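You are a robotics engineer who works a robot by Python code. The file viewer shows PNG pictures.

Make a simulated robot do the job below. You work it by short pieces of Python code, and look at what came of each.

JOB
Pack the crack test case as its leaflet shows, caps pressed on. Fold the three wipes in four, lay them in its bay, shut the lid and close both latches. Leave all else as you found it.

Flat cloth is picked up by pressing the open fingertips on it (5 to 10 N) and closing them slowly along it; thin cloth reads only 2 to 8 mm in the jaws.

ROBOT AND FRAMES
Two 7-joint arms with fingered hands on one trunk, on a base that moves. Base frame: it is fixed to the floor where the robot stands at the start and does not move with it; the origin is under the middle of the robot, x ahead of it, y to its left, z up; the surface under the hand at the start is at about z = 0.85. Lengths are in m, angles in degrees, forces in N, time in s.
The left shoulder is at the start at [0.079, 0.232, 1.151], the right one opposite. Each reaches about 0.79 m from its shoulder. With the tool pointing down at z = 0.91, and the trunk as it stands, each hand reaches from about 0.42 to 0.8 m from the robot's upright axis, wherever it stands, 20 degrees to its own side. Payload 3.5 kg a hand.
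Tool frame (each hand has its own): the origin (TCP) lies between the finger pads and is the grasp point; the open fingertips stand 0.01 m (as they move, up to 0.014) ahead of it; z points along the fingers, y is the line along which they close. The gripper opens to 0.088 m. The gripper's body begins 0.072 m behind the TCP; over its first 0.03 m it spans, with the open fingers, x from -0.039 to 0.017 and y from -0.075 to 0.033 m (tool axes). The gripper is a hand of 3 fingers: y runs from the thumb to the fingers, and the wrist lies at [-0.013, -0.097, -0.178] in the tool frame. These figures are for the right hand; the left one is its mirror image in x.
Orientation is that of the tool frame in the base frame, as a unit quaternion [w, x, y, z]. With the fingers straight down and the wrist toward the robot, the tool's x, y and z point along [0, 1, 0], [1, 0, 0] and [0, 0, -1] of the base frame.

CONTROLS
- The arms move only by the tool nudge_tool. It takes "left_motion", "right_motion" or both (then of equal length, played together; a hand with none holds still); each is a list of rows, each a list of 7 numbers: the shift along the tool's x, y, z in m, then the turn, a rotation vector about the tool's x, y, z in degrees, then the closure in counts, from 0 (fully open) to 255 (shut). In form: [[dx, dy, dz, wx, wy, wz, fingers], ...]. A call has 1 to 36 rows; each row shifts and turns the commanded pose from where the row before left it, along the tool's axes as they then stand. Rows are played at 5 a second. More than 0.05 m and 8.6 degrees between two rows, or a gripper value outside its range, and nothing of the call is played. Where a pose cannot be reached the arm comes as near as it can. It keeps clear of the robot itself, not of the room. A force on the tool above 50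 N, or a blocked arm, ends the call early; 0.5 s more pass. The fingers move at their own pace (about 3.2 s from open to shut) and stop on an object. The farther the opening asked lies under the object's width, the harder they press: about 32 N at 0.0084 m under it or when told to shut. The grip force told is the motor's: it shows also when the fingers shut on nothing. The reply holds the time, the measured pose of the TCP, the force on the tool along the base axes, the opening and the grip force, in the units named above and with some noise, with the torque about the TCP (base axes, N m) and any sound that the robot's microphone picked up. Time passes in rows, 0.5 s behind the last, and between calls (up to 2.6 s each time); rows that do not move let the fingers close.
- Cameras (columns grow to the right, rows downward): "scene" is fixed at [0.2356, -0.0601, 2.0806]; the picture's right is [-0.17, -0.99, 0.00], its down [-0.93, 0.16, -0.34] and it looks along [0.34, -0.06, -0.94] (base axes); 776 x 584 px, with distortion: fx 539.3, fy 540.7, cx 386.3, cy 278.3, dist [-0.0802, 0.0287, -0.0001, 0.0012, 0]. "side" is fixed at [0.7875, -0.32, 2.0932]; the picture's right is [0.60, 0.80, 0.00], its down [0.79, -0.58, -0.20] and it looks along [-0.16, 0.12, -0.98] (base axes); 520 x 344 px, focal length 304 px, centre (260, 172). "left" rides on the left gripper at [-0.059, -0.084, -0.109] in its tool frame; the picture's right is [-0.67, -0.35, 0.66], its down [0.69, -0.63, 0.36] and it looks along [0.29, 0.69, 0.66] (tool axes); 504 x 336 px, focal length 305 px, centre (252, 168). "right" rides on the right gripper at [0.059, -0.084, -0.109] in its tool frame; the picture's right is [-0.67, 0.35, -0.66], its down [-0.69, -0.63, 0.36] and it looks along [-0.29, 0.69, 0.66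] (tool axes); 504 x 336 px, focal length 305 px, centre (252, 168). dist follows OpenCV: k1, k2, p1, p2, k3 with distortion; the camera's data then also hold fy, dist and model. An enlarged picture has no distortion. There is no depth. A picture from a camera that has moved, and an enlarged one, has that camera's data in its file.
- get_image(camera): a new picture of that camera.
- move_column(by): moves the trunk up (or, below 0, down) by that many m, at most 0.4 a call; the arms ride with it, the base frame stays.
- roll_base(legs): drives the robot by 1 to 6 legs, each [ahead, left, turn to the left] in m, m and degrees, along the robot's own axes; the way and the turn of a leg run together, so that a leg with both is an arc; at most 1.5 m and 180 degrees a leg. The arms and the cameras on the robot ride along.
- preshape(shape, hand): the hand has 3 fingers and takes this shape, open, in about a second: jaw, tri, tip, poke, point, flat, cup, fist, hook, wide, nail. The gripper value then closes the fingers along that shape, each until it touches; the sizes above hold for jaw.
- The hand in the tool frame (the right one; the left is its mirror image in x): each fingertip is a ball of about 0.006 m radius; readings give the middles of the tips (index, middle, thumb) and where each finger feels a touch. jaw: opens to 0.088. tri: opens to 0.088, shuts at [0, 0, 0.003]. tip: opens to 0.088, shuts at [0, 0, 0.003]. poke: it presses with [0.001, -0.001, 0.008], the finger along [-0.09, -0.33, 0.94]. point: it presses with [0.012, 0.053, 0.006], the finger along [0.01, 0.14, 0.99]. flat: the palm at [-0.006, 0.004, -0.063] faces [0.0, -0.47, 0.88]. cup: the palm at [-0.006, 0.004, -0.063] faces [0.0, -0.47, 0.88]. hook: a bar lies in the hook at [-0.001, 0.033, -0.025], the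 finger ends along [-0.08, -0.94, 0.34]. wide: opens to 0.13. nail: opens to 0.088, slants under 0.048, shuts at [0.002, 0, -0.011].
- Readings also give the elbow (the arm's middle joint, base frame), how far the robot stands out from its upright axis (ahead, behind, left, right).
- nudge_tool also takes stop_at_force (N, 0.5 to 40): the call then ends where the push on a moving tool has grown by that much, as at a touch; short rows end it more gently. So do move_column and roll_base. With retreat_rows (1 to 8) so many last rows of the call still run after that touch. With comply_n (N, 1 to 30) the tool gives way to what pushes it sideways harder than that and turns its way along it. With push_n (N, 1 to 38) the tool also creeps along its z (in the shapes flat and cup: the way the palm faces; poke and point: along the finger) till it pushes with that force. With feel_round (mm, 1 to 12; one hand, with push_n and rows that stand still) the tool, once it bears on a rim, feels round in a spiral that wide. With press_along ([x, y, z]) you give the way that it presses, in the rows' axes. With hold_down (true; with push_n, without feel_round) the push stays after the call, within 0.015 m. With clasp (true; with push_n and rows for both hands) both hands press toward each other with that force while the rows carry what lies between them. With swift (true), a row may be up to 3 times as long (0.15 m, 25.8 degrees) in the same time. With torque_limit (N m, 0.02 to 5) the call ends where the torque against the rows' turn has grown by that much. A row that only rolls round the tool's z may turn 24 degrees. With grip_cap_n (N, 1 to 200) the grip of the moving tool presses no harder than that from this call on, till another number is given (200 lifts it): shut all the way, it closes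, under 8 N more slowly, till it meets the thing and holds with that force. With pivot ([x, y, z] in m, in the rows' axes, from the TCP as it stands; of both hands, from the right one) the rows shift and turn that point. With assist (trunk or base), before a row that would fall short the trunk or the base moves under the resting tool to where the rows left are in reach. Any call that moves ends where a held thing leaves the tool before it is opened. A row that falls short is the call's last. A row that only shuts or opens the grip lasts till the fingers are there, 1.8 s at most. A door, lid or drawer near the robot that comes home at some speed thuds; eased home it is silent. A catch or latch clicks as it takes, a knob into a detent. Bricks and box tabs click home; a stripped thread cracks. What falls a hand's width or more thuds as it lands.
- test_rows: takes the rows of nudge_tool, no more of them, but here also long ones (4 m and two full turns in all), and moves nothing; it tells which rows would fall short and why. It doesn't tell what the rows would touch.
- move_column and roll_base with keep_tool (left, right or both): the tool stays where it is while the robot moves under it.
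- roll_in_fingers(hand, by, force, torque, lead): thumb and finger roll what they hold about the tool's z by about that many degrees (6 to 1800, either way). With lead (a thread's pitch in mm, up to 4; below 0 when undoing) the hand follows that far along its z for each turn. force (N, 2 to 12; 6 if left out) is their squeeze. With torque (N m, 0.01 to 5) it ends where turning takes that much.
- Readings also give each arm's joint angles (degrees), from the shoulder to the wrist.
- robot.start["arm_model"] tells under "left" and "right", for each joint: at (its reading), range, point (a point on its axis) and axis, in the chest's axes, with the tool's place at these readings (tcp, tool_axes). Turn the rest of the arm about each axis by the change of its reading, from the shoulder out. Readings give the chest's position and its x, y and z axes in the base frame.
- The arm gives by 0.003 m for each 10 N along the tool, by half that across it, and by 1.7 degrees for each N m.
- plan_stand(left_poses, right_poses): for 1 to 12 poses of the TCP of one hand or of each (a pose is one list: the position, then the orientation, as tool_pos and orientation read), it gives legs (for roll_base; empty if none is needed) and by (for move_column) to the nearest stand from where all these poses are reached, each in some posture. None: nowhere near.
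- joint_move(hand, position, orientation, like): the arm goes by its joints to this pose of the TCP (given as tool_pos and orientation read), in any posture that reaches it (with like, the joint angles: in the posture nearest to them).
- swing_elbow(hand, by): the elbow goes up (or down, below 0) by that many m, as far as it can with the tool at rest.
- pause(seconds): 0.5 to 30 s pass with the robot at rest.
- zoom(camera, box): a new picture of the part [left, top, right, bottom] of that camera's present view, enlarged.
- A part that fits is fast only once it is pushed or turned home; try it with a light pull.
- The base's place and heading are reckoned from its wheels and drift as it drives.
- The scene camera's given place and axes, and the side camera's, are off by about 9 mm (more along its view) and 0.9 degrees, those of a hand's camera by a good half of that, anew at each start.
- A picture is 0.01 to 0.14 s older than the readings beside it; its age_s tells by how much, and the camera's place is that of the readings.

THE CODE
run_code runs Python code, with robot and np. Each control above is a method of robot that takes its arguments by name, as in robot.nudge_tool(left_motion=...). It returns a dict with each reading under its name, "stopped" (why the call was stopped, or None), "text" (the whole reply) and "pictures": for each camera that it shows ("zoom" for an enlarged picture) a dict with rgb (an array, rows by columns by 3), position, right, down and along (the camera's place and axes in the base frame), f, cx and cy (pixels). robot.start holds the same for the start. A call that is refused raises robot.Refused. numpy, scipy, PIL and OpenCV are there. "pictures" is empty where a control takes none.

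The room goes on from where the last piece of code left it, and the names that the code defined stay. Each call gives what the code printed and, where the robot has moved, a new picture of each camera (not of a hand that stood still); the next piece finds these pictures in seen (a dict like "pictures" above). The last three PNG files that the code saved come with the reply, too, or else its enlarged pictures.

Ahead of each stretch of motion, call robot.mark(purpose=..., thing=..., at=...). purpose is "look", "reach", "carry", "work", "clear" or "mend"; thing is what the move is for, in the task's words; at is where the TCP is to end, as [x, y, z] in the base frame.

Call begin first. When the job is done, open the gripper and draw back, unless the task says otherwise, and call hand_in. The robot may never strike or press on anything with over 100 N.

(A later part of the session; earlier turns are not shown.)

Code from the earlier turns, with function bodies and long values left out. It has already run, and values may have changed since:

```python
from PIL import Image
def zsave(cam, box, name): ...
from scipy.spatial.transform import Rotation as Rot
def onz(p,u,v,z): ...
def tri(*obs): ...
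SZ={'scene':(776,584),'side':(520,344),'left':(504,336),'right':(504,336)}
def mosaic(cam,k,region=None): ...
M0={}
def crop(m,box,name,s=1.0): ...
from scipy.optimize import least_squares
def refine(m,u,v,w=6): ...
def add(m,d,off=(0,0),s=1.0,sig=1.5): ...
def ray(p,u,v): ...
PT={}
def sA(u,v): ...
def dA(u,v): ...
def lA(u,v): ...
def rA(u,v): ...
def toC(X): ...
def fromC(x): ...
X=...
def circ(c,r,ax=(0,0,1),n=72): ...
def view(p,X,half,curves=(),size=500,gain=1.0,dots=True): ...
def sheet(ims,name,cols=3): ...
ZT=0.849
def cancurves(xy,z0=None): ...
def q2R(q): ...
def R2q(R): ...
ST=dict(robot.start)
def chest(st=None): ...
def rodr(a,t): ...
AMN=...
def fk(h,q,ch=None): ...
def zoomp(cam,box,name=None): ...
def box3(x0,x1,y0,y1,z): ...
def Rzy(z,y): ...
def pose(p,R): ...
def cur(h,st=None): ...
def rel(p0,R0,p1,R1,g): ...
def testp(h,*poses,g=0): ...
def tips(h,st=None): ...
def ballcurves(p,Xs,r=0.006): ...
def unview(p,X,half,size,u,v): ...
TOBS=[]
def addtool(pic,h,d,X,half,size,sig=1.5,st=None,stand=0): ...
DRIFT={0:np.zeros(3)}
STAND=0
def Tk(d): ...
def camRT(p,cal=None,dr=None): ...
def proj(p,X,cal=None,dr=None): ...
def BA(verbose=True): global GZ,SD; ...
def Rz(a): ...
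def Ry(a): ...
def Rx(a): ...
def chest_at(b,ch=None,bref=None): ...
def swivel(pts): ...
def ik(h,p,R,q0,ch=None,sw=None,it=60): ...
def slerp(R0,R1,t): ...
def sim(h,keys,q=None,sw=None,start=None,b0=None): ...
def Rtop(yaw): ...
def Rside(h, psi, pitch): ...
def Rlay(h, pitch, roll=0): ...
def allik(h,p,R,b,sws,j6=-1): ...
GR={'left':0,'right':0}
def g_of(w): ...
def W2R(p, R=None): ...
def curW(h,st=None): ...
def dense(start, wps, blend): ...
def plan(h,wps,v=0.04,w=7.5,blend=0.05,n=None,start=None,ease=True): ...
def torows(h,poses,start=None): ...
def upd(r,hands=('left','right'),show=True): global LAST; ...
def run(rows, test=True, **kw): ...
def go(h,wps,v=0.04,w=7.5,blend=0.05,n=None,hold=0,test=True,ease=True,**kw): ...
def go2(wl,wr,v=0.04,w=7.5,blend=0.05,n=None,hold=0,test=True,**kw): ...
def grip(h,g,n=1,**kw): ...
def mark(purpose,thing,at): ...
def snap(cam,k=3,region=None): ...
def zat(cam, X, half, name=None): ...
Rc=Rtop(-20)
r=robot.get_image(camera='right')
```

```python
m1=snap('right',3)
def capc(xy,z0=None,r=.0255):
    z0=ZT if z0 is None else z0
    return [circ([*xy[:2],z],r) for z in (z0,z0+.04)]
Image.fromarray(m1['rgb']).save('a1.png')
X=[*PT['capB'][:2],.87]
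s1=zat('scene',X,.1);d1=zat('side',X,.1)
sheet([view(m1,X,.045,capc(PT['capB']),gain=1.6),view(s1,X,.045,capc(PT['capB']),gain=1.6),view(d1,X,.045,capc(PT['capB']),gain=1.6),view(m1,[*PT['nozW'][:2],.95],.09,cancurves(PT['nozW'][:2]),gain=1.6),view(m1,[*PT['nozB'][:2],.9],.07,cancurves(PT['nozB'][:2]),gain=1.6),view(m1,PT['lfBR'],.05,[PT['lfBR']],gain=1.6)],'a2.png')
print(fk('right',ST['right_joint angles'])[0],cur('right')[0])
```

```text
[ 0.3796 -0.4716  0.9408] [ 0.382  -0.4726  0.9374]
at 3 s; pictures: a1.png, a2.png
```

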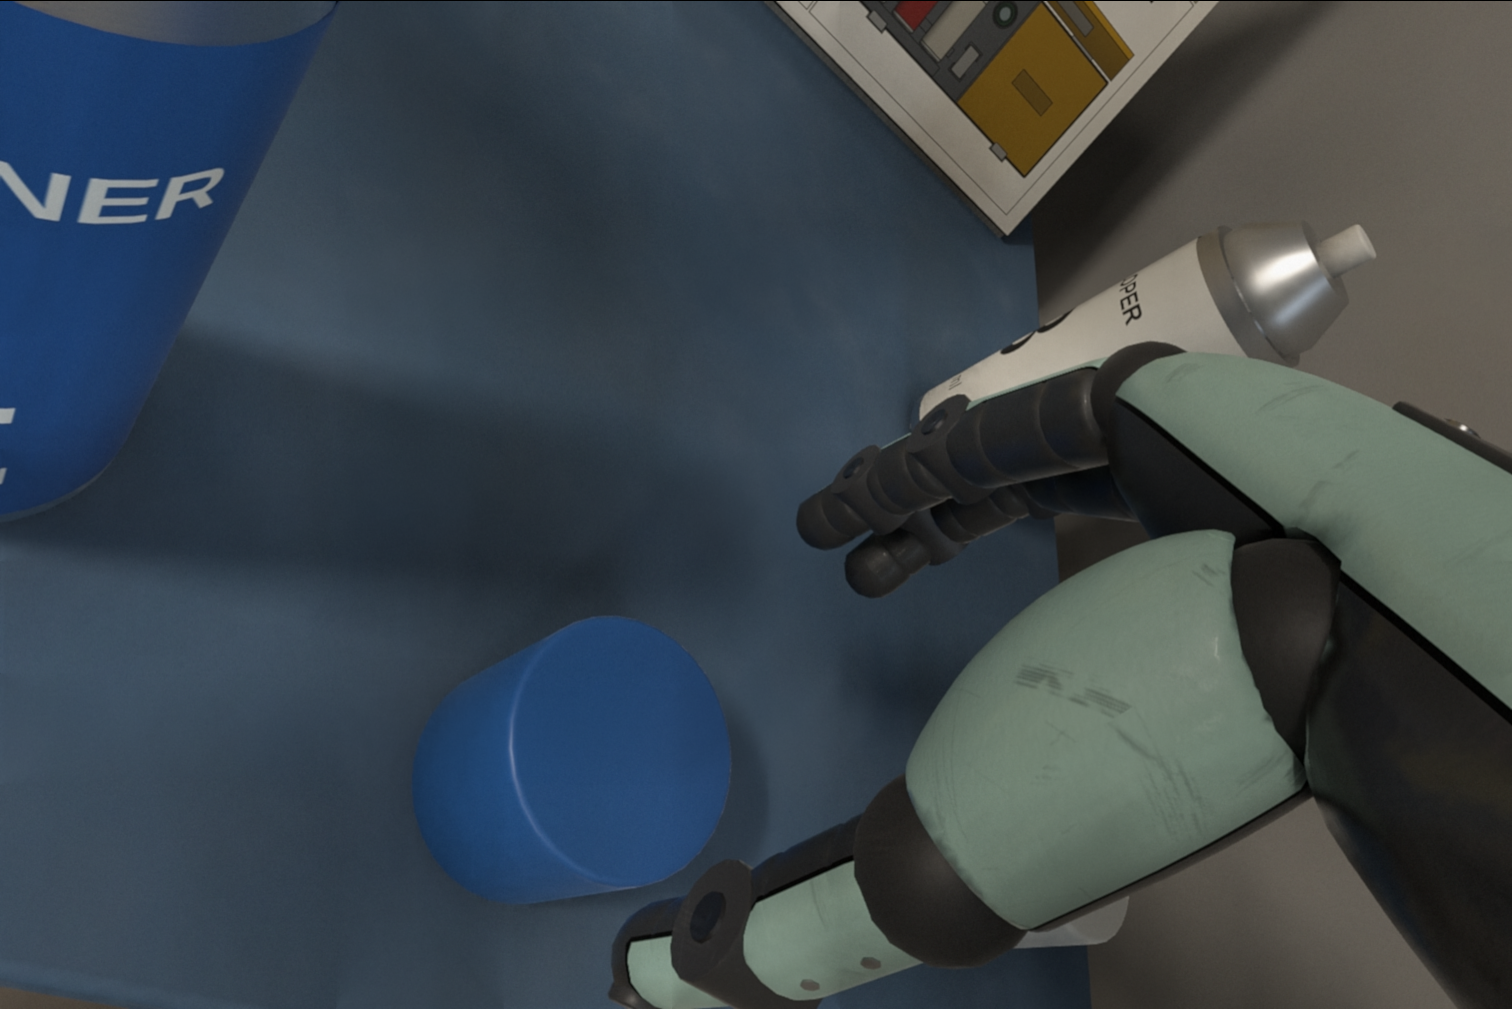

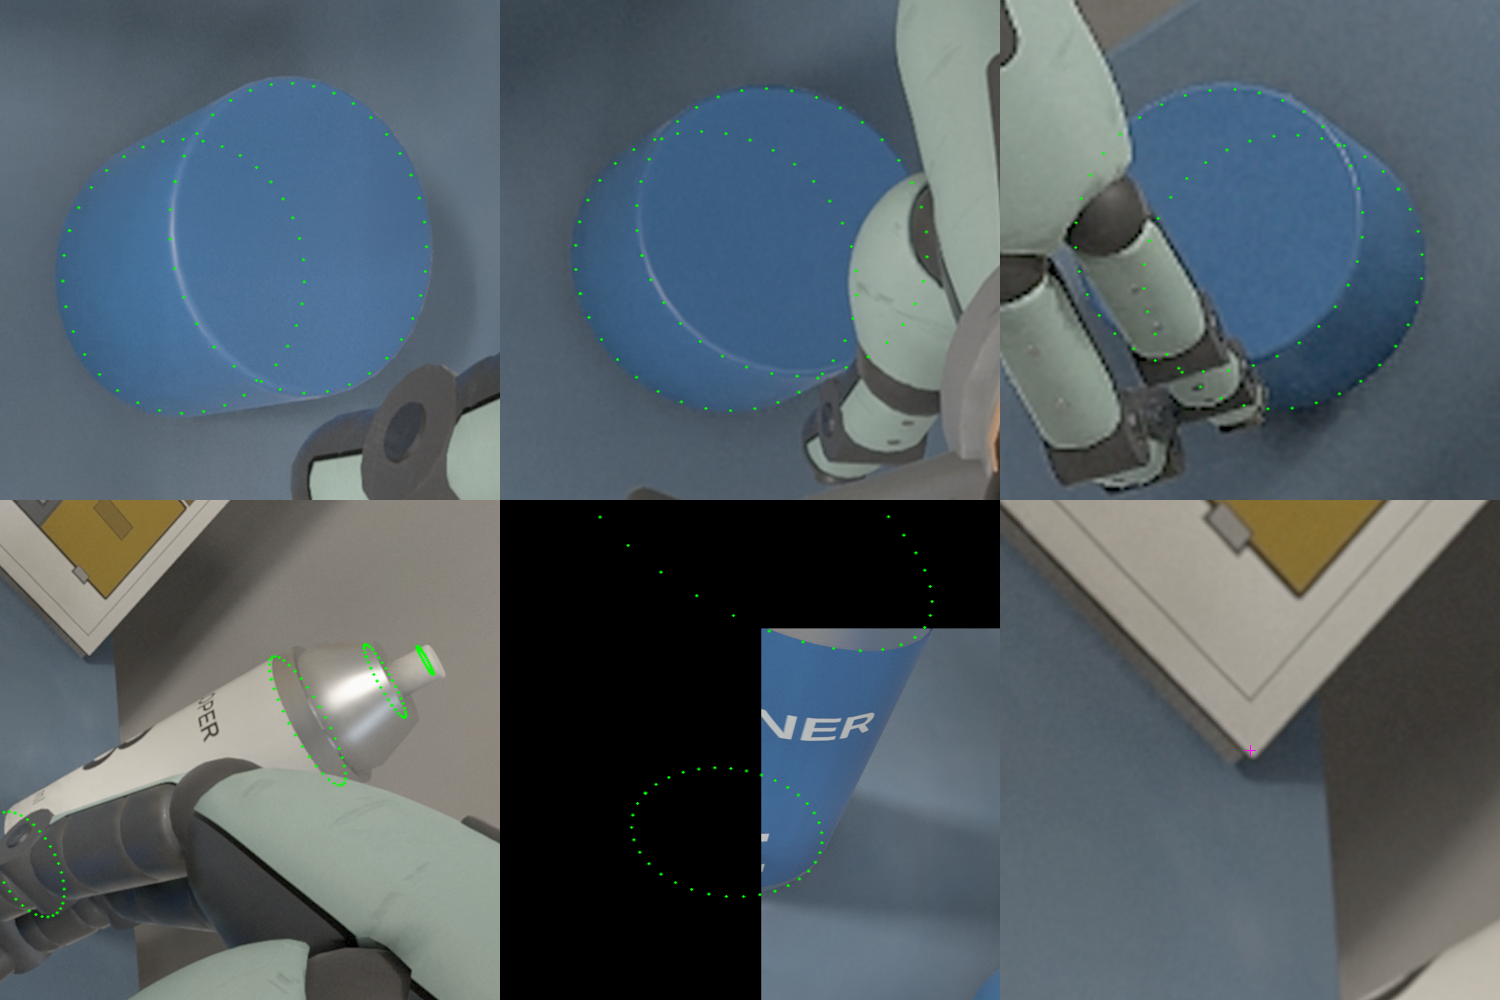

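```python
add(m1,dict(nozW=(1367,242),lfBR=(1008,235)),sig=1.5)
p,R=cur('right')
for i,(u,v) in enumerate([(824,521),(874,568)]): TOBS.append((m1,np.array(ST['right_fingertips'][i]),'right',p,R,0,u,v,4))
BA()
for n in('nozB','nozW','capW','nozR','capR'): print(n,PT[n],SD[n]*1000)
# fit the blue cap's outline in the hand picture
def silres(p,circles,uv):
    from scipy.spatial import ConvexHull
    q=np.vstack([proj(p,c) for c in circles]);h=ConvexHull(q).equations
    return (np.array(uv)@h[:,:2].T+h[:,2]).max(1)
uv=[(608,616),(731,760),(700,661),(690,857),(570,897),(512,904),(440,862),(413,780),(432,713),(500,665)]
s=least_squares(lambda x:silres(m1,capc(x,x[2]),uv),[*PT['capB'][:2],ZT],diff_step=1e-4,x_scale=.001);print(s.x,s.fun)
s=least_squares(lambda x:silres(m1,capc(x,0.85),uv),[*PT['capB'][:2]],diff_step=1e-4,x_scale=.001);print(s.x,s.fun)
print(onz(M0['side'],430,1050,GZ['cap']))
```

```text
scene [ 1.5814 -4.7159 -1.7834] [-0.1963 -0.8443  0.2942]
side [ 0.387   1.9196 -4.1319] [-0.2449 -0.3138  0.4556]
left [-5.235  -1.0557 -6.7343] [ 0.1622 -0.13   -0.0666]
right [-8.034  -3.2415 -2.9488] [-0.0588 -0.0125 -0.2341]
rms 0.21678805635669096 0.355199907383961 {'cloth': 0.853104094740638, 'tile': 0.8593505567605233, 'noz': 1.0113186581039437, 'cap': 0.891207328780973, 'table': 0.8495975567038374}
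[('scene', 'lfx2', array([-5.2,  0.4]))]
[]
nozB [ 0.4152 -0.3469  1.0113] [1.6895 0.9882 1.7216]
nozW [ 0.563  -0.6238  1.0113] [2.4057 2.2786 1.6318]
capW [ 0.4009 -0.6306  0.8912] [1.8968 2.6287 3.0372]
nozR [0.8093 0.453  1.0113] [2.9301 3.4389 1.7867]
capR [0.9438 0.4357 0.8912] [3.8134 3.7159 3.0476]
[ 0.3822 -0.4704  0.855 ] [-0.5739  0.2781  2.7845 -3.3747  0.8336  1.3886 -0.4216  0.4692  1.3946 -2.8966]
[ 0.3836 -0.4727] [4.6123 5.9191 8.7425 1.286  3.6121 4.0824 2.3388 3.3751 4.5904 0.5883]
[ 0.3823 -0.4731  0.8912]
at 3 s; pictures: none, as the robot has not moved
```

```python
ZT=0.851
PT['capB']=np.array([.3827,-.4725,.891])
tgt=np.array([*PT['capB'][:2],.874])+Rc@[0.001,0,0]
mark('reach','blue cap',tgt)
go('right',[(tgt,Rc,g_of(.066))],v=.025)
print(tgt)
grip('right',255)
print(ST['right_fingertips'])
```

```text
t 3.9 stopped: None
  right pos [ 0.3831 -0.4715  0.8736] F [-1.2, -0.4, 1.3] M [0.12, -0.15, 0.15] open 0.0645 grip 0.1 q [-11.3, 58.1, 23.4, 125.5, 71.3, -91.5, 63.0] elb [0.013, -0.502, 0.983]
  >> right joints allow a turn about the tool's z of: [60.0, -150.0]
[ 0.383  -0.4716  0.874 ]
t 5.6 stopped: None
  right pos [ 0.3831 -0.4716  0.8737] F [-1.4, -0.2, 1.1] M [0.1, -0.19, 0.14] open 0.0343 grip 32.1 q [-11.3, 58.1, 23.5, 125.5, 71.3, -91.5, 63.1] elb [0.013, -0.502, 0.983]
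  >> right_touch: [[0.0039, 0.023, 0.0031], [-0.0095, 0.022, 0.0028], [-0.0002, -0.022, 0.002]] | right joints allow a turn about the tool's z of: [60.0, -150.0]
[[0.0031, 0.0247, 0.0025], [-0.0094, 0.0248, 0.0034], [0.0014, -0.0252, 0.002]]
at 6 s; pictures: scene, right, side
```

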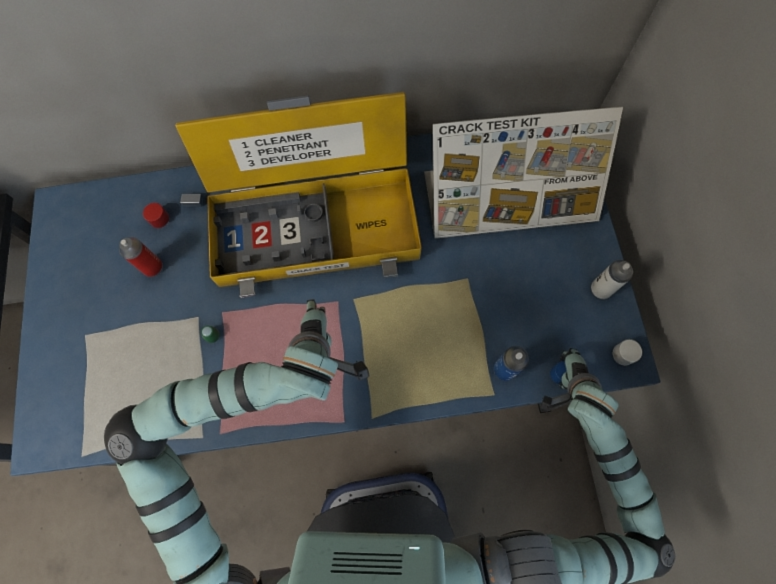

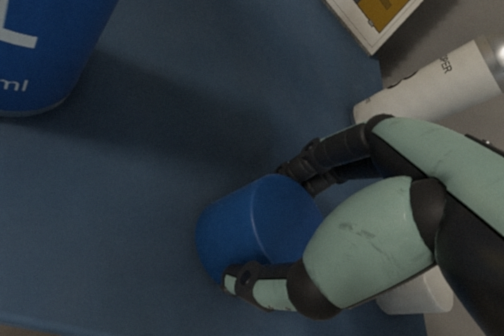

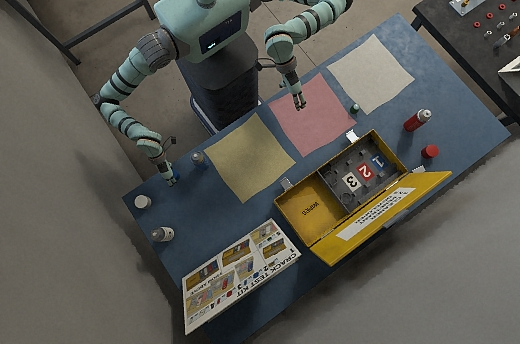

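```python
m2=snap('right',3)
X=[*PT['capB'][:2],.872]
s1=zat('scene',X,.1);d1=zat('side',X,.1)
T=tips('right')
sheet([view(p,X,.05,capc(PT['capB'])+ballcurves(p,T),700,gain=1.8) for p in (m2,s1,d1)],'a2.png',2)
```

```text
at 6 s; pictures: a2.png
```

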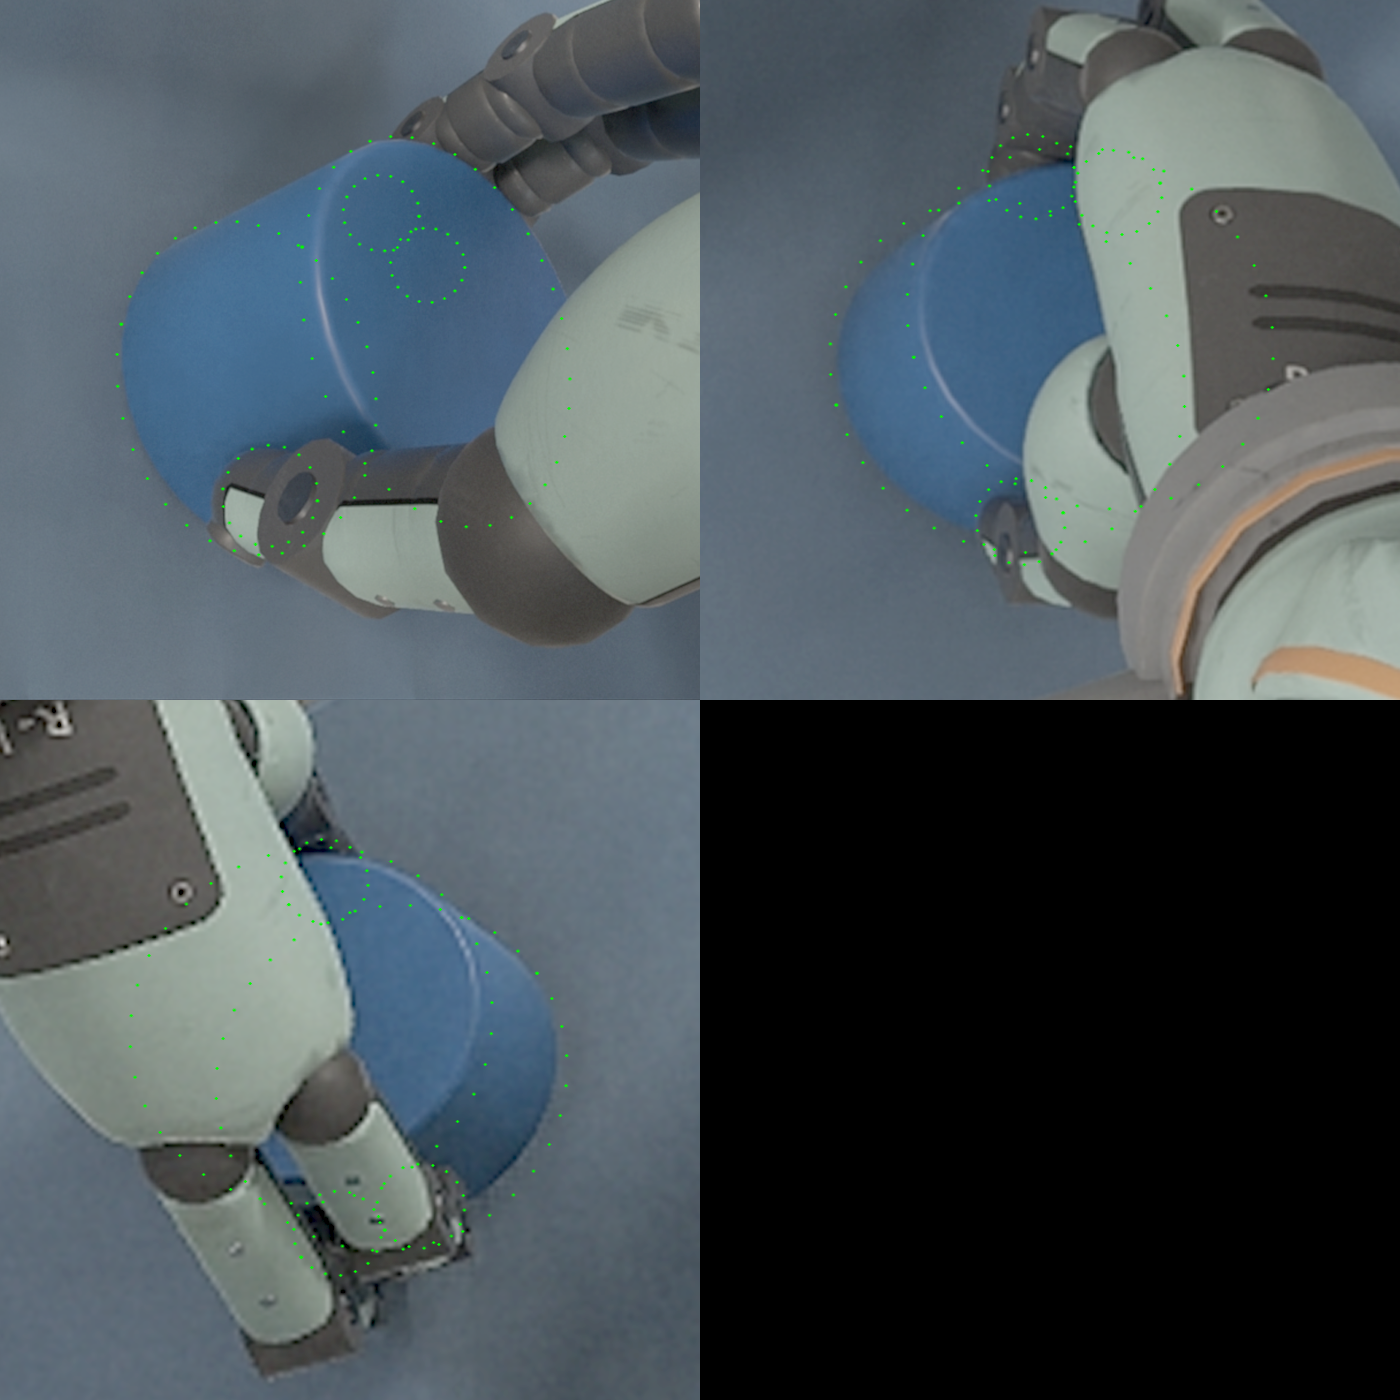

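```python
uv=[unview(m2,X,.05,700,*q) for q in [(122,360),(140,275),(200,230),(300,180),(397,140),(470,160),(530,228),(560,283),(140,455),(190,510)]]
s=least_squares(lambda x:silres(m2,capc(x,x[2]),uv),[*PT['capB'][:2],ZT],diff_step=1e-4,x_scale=.001);print(s.x,s.fun)
s=least_squares(lambda x:silres(m2,capc(x,ZT),uv),[*PT['capB'][:2]],diff_step=1e-4,x_scale=.001);print(s.x,s.fun)
p,R=curW('right');capT=R.T@(np.array([*s.x,ZT])-p);print('cap bottom centre in tool',capT)
capT[:2]=[-0.002,0.0]
cB=PT['nozB'].copy()
over=np.array([*cB[:2],1.02])-Rc@capT
mark('carry','blue cap',over-[0,0,.04])
go('right',[(p+[0,0,.06],Rc),([p[0]+.008,p[1]+.03,1.06],Rc),(over+[0,0,.015],Rc),(over,Rc)],blend=.04,hold=2)
print(over)
```

```text
[ 0.3832 -0.4735  0.8511] [ 1.8745  5.1981 -2.1721 -1.7279 -3.3636  0.0927 -0.1336  3.0312  2.8988 -5.9747]
[ 0.3833 -0.4736] [ 1.8627  5.1259 -2.2454 -1.8091 -3.3334  0.312   0.1928  3.4071  2.9919 -5.7626]
cap bottom centre in tool [-0.0016  0.0009  0.0227]
t 8.3 stopped: None
  right pos [ 0.4159 -0.3452  1.0433] F [-1.7, 0.0, 1.6] M [0.17, -0.12, -0.04] open 0.0322 grip 32.2 q [-4.5, 112.3, 25.5, 132.5, 101.5, -83.9, 100.1] elb [0.104, -0.515, 1.246]
  >> right_touch: [[0.0035, 0.0217, 0.0035], [-0.0089, 0.0231, 0.0032], [-0.0021, -0.0222, 0.0017]] | right joints allow a turn about the tool's z of: [70.0, -110.0]
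[ 0.4159 -0.345   1.0427]
at 8 s; pictures: scene, right, side
```

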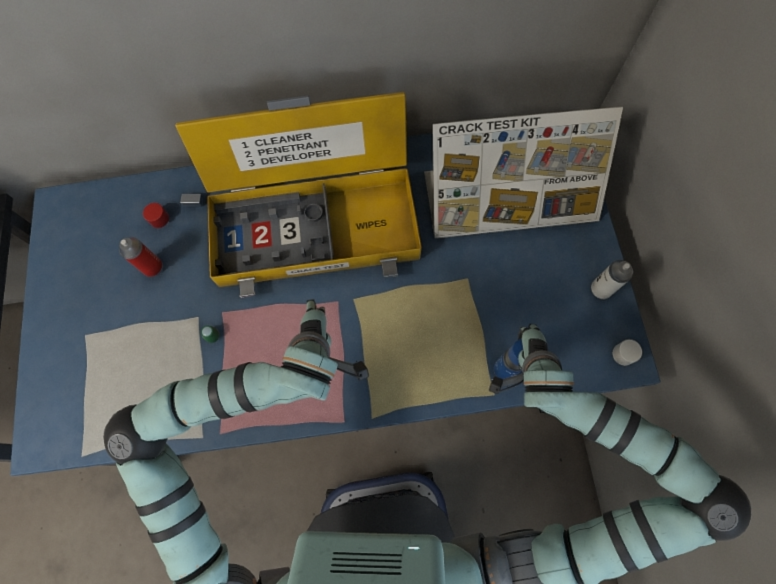

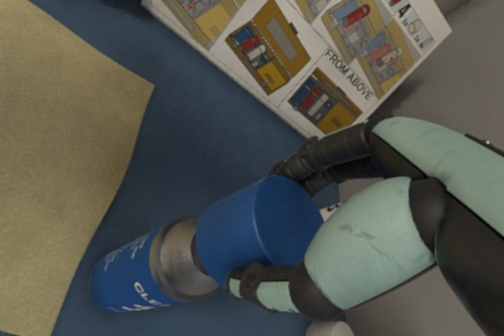

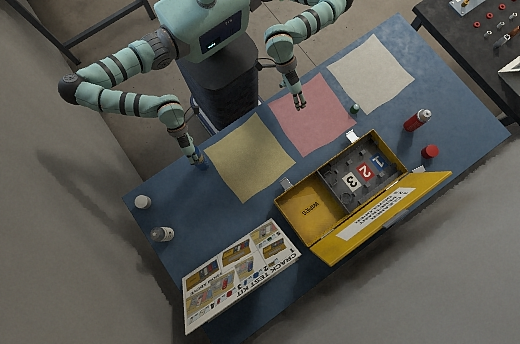

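```python
def cancurves(xy,z0=None):
    z0=ZT if z0 is None else z0
    return [circ([*xy[:2],z0+z],r) for z,r in [(0,.025),(.122,.0255),(.129,.0255),(.149,.0145),(.161,.0055)]]
def heldcap(h,capT):
    p,R=curW(h);return [circ(p+R@(capT-[0,0,z]),.0255,R[:,2]) for z in(0,.04)]
m3=snap('right',3)
X=[*cB[:2],1.0]
s1=zat('scene',X,.1);d1=zat('side',X,.1)
sheet([view(p,X,.075,heldcap('right',capT)+cancurves(cB),750,gain=1.8) for p in (m3,s1,d1)]+[view(m3,X,.075,[],750,gain=1.8)],'a2.png',2)
Image.fromarray(m3['rgb']).save('a1.png')
print(ST['right_fingertips'])
```

```text
[[0.0056, 0.0245, 0.0029], [-0.0092, 0.0267, 0.0025], [-0.0015, -0.0247, 0.0019]]
at 8 s; pictures: a2.png, a1.png
```

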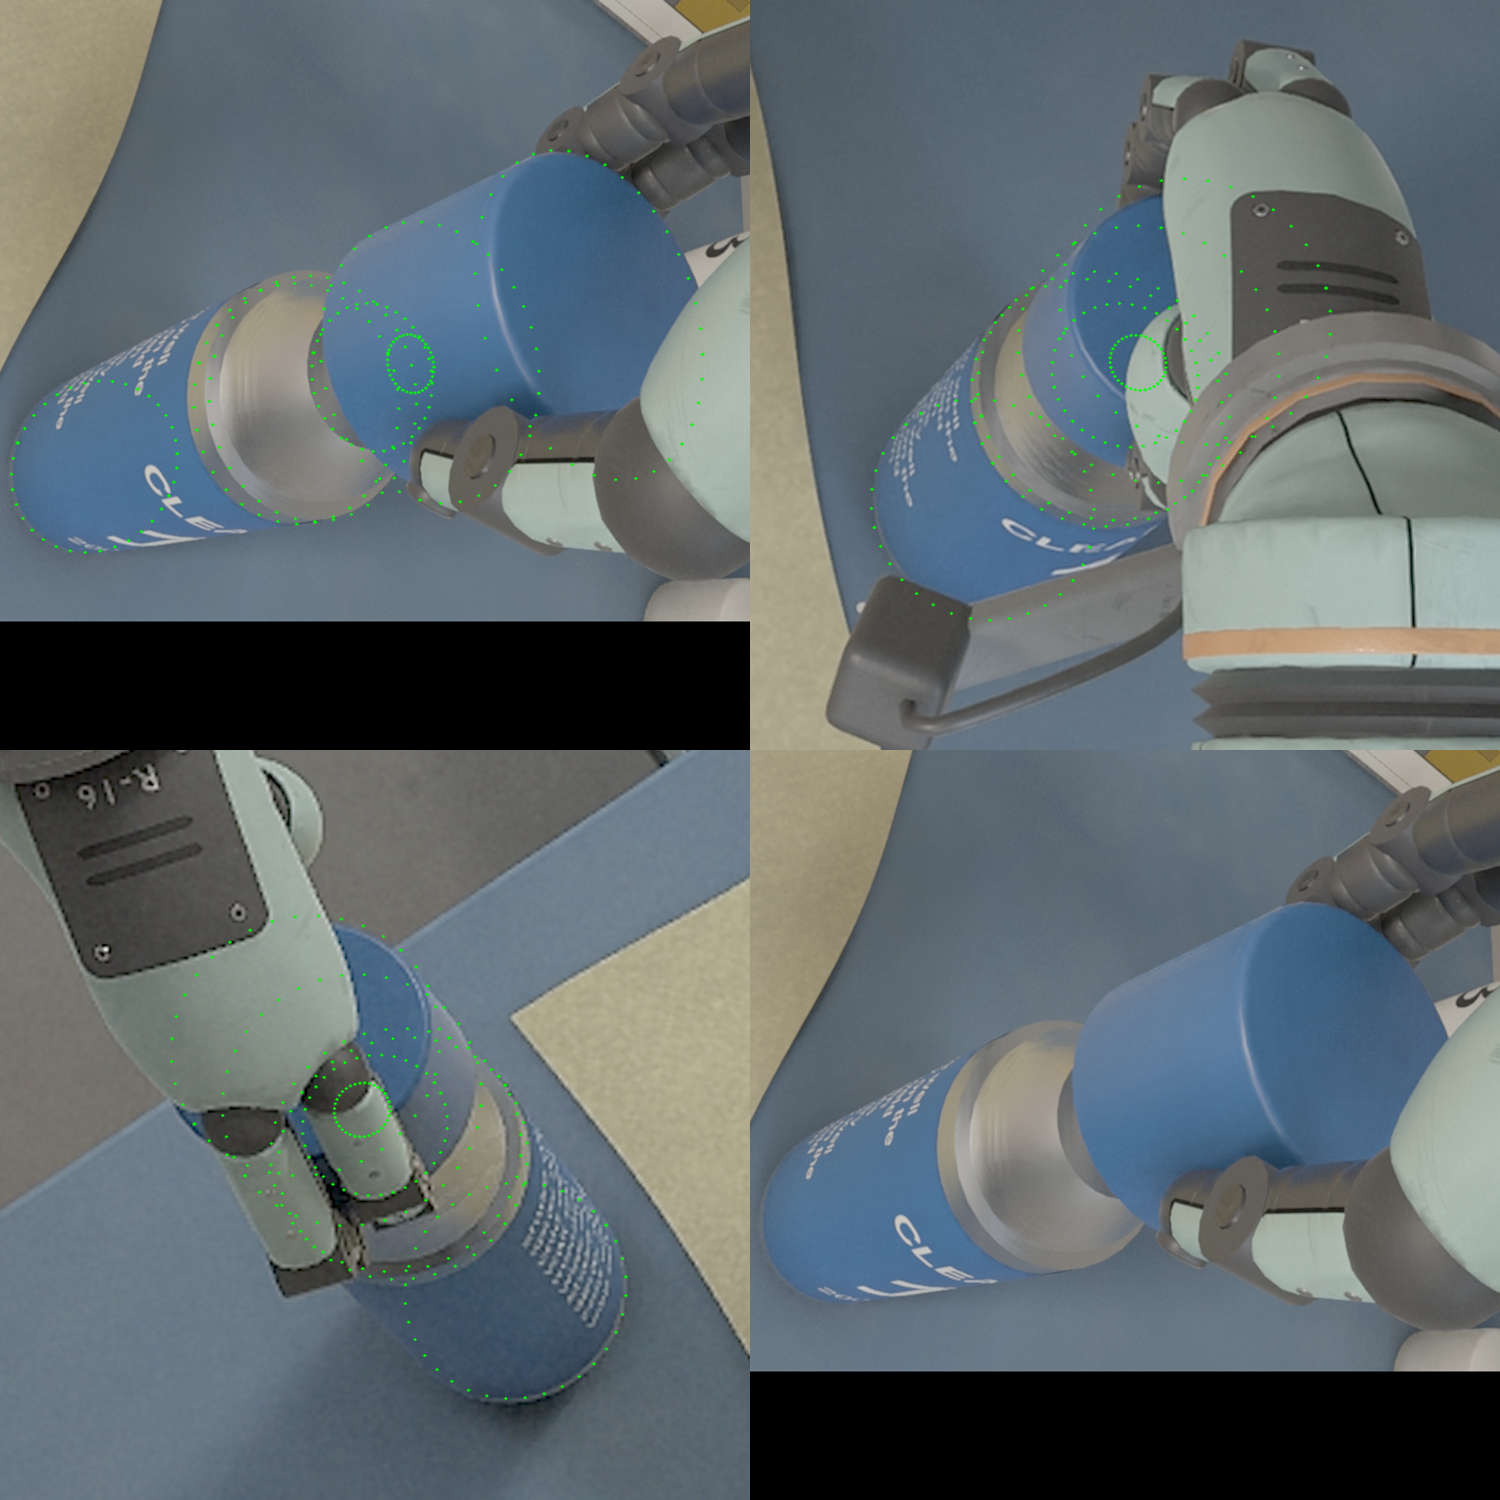

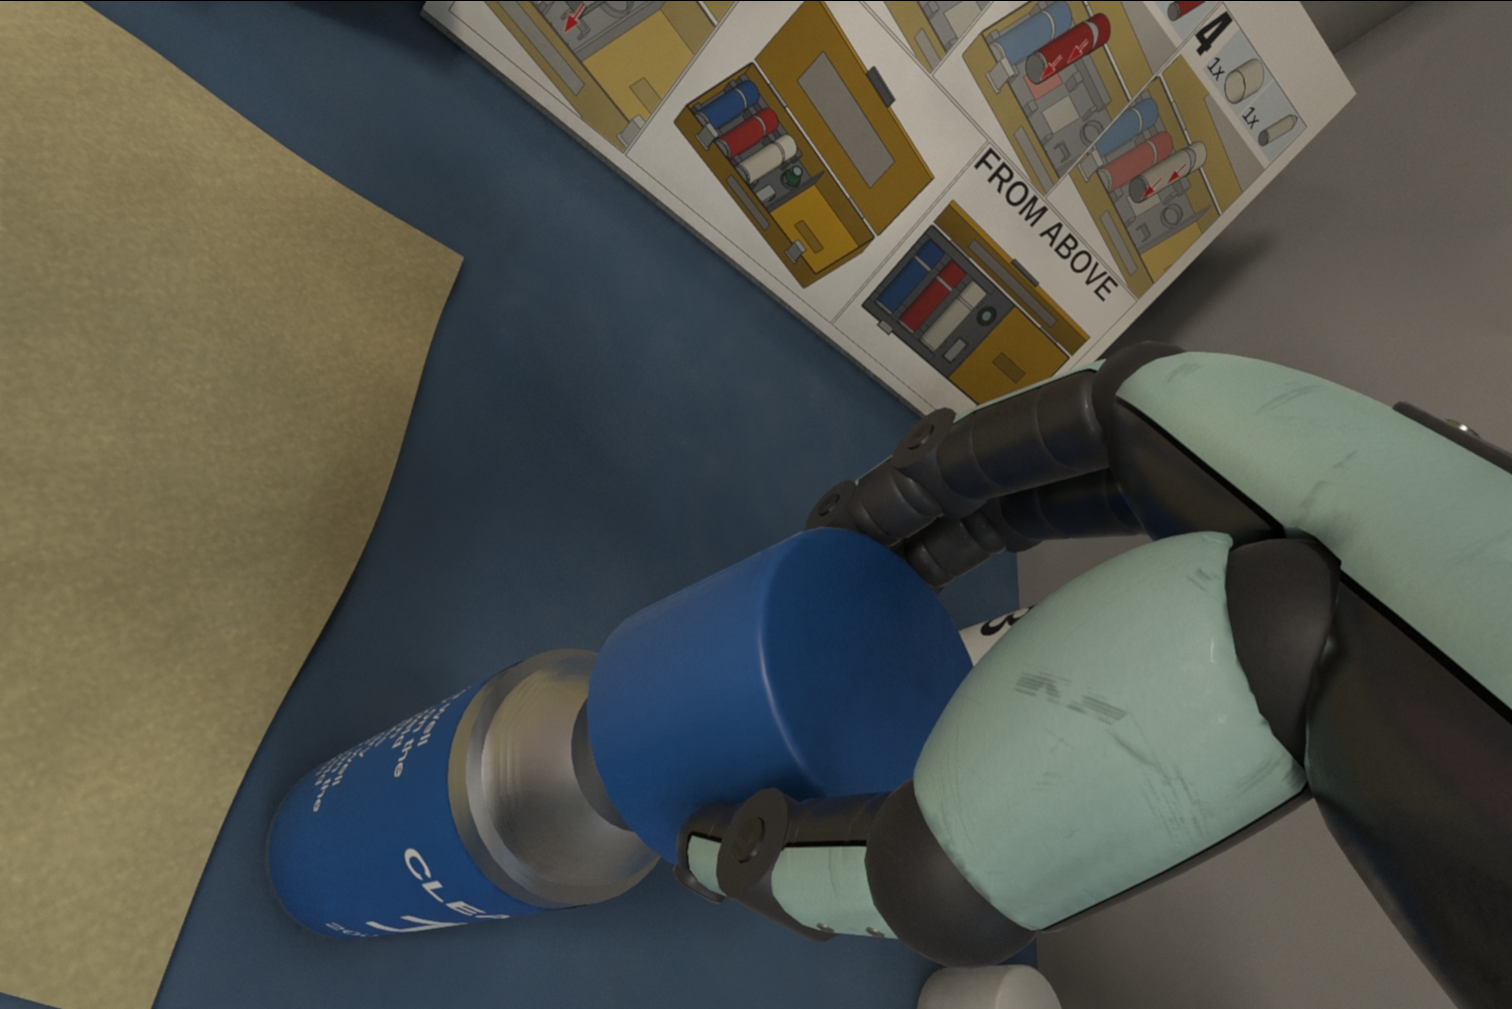

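```python
add(m3,dict(yFR=(464,258),lfTR=(1356,93),lfx3=(626,154),lfx2=(933,76),lfBL=(421,14)),sig=1.5)
p,R=curW('right')
tgt=np.array([over[0]+.0003,over[1]+.0002,0.998])
mark('work','blue cap',tgt)
go('right',[([tgt[0],tgt[1],1.018],Rc)],v=.015,ease=False)
go('right',[(tgt,Rc)],v=.003,ease=False,stop_at_force=8)
```

```text
t 9.1 stopped: None
  right pos [ 0.4164 -0.3447  1.0167] F [-1.4, -1.0, 2.0] M [0.21, 0.01, 0.06] open 0.033 grip 32.3 q [-8.0, 114.6, 22.6, 133.9, 94.6, -77.7, 102.1] elb [0.108, -0.511, 1.253]
  >> right_touch: [[0.0051, 0.0227, 0.0029], [-0.0092, 0.0239, 0.0034], [-0.0002, -0.0245, 0.0021]] | right joints allow a turn about the tool's z of: [60.0, -120.0]
t 11.3 stopped: stopped in row 7 (right hand): the force on the tool changed by as much as was asked; the commanded pose now lies on the row's line, as far along as the tool got
  right pos [ 0.4175 -0.345   1.0029] F [-1.4, -0.8, 2.1] M [0.13, -0.35, -0.05] open 0.0338 grip 32.4 q [-10.4, 116.8, 21.3, 133.9, 91.1, -73.7, 103.6] elb [0.112, -0.506, 1.261]
  >> right_touch: [[0.0042, 0.0237, 0.0027], [-0.0087, 0.0239, 0.0032], [0.0009, -0.0258, 0.0026]] | right joints allow a turn about the tool's z of: [60.0, -120.0] | stopped in row 7 (right hand): the force on the tool changed by as much as was asked; the commanded pose now lies on the row's line, as far along as the tool got
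at 11 s; pictures: scene, right, side
```

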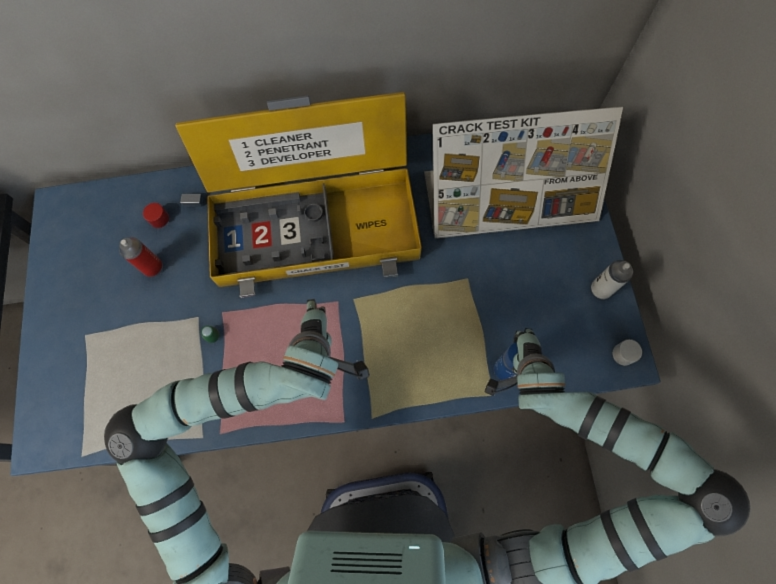

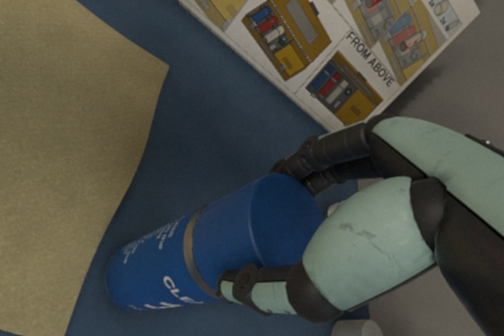

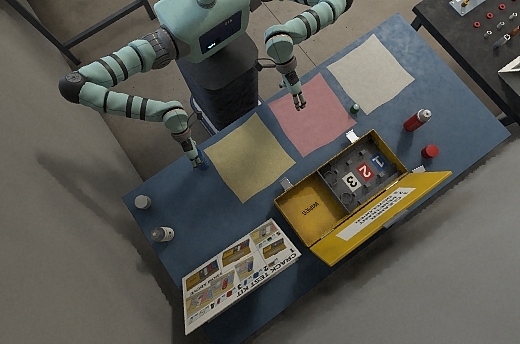

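```python
mark('work','blue cap',curW('right')[0]-[0,0,.002])
grip('right',255,n=7,push_n=22)
m4=snap('right',3)
X=[*cB[:2],.98]
s1=zat('scene',X,.1);d1=zat('side',X,.1)
sheet([view(p,X,.06,capc(cB,.98)+cancurves(cB)[:3],750,gain=1.8) for p in (m4,s1,d1)]+[view(m4,X,.06,[],750,gain=1.8)],'a2.png',2)
```

```text
t 12.9 stopped: None
  right pos [ 0.4176 -0.3441  1.0004] F [-0.7, -3.1, 21.3] M [0.11, -0.27, -0.08] open 0.0343 grip 31.6 q [-11.5, 117.9, 21.0, 133.7, 89.5, -71.9, 104.2] elb [0.115, -0.504, 1.265]
  >> right_touch: [[0.0053, 0.0239, 0.0027], [-0.0089, 0.0235, 0.0026], [-0.0006, -0.0259, 0.0031]] | right joints allow a turn about the tool's z of: [60.0, -120.0] | heard: snap
at 13 s; pictures: scene, side, a2.png
```

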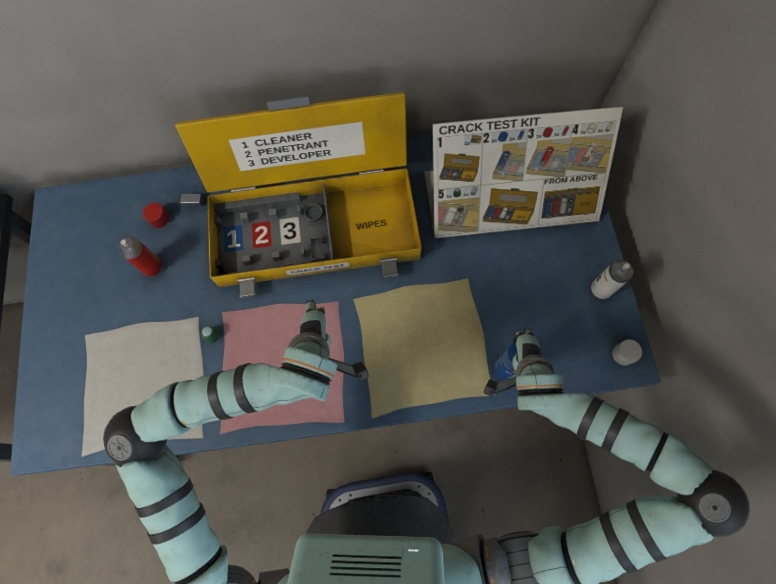

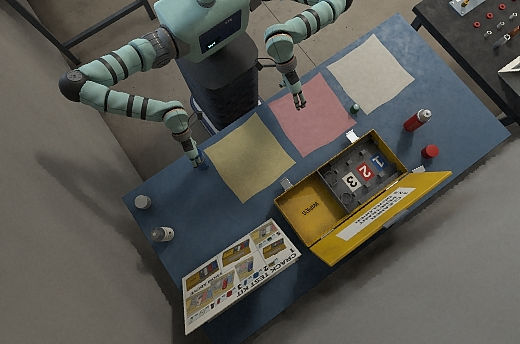

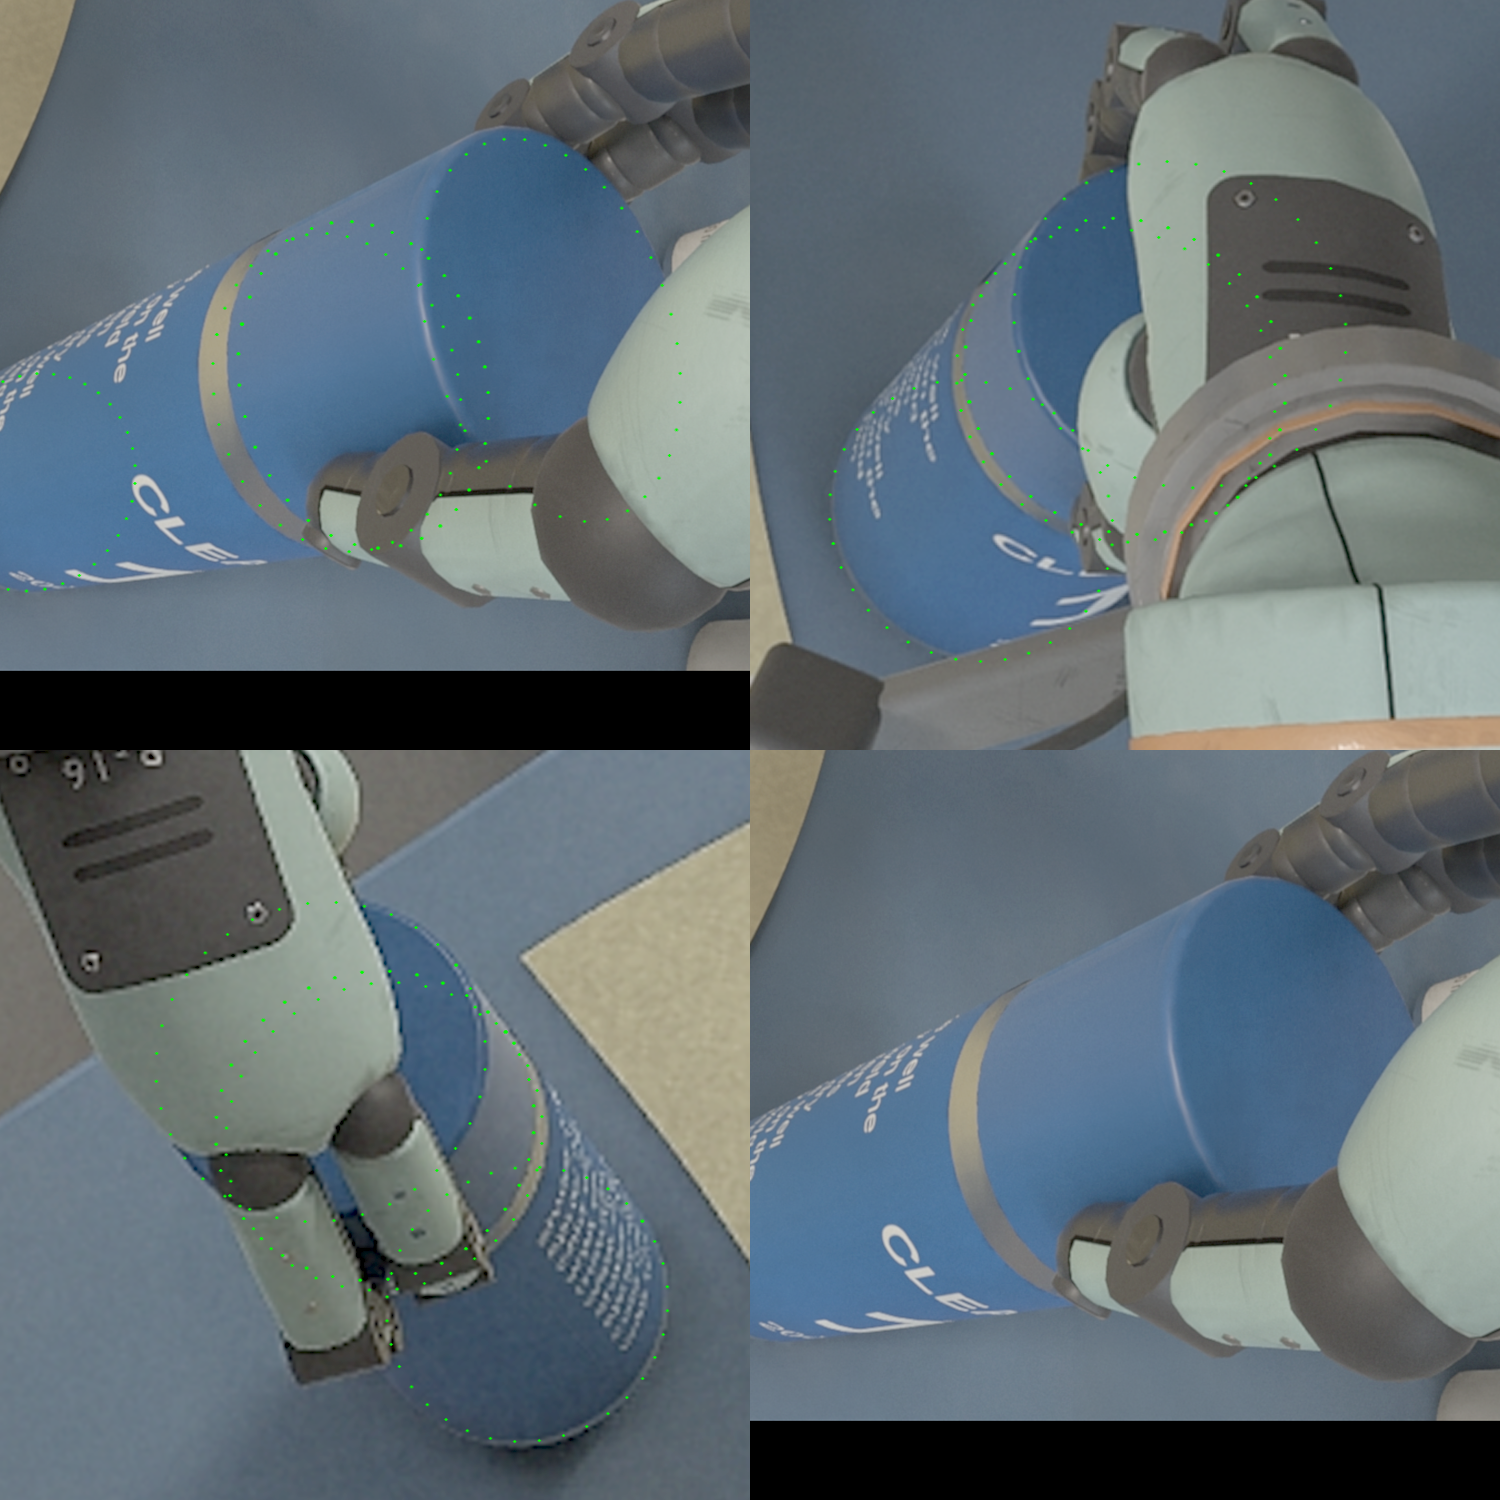

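```python
p,R=curW('right')
mark('work','blue cap',[p[0],p[1],1.009])
run({'right':[[0,0,-.005,0,0,0,255]]*3+[[0,0,0,0,0,0,255]]*2},False)
m4=zat('right',[*cB[:2],.96],.09);d1=zat('side',X,.1)
sheet([view(p,X,.08,cancurves(cB)[:3],750,gain=1.8) for p in (m4,d1)],'a2.png',2)
```

```text
t 14.0 stopped: None
  right pos [ 0.4166 -0.3447  1.0067] F [-2.9, 0.0, -2.5] M [0.15, -0.44, -0.08] open 0.0343 grip 31.8 q [-9.0, 116.1, 21.1, 134.0, 92.3, -74.8, 103.2] elb [0.111, -0.508, 1.258]
  >> right_touch: [[0.0052, 0.0242, 0.003], [-0.0087, 0.024, 0.0027], [0.0, -0.0253, 0.0029]] | right joints allow a turn about the tool's z of: [60.0, -120.0]
at 14 s; pictures: scene, right, side, a2.png
```

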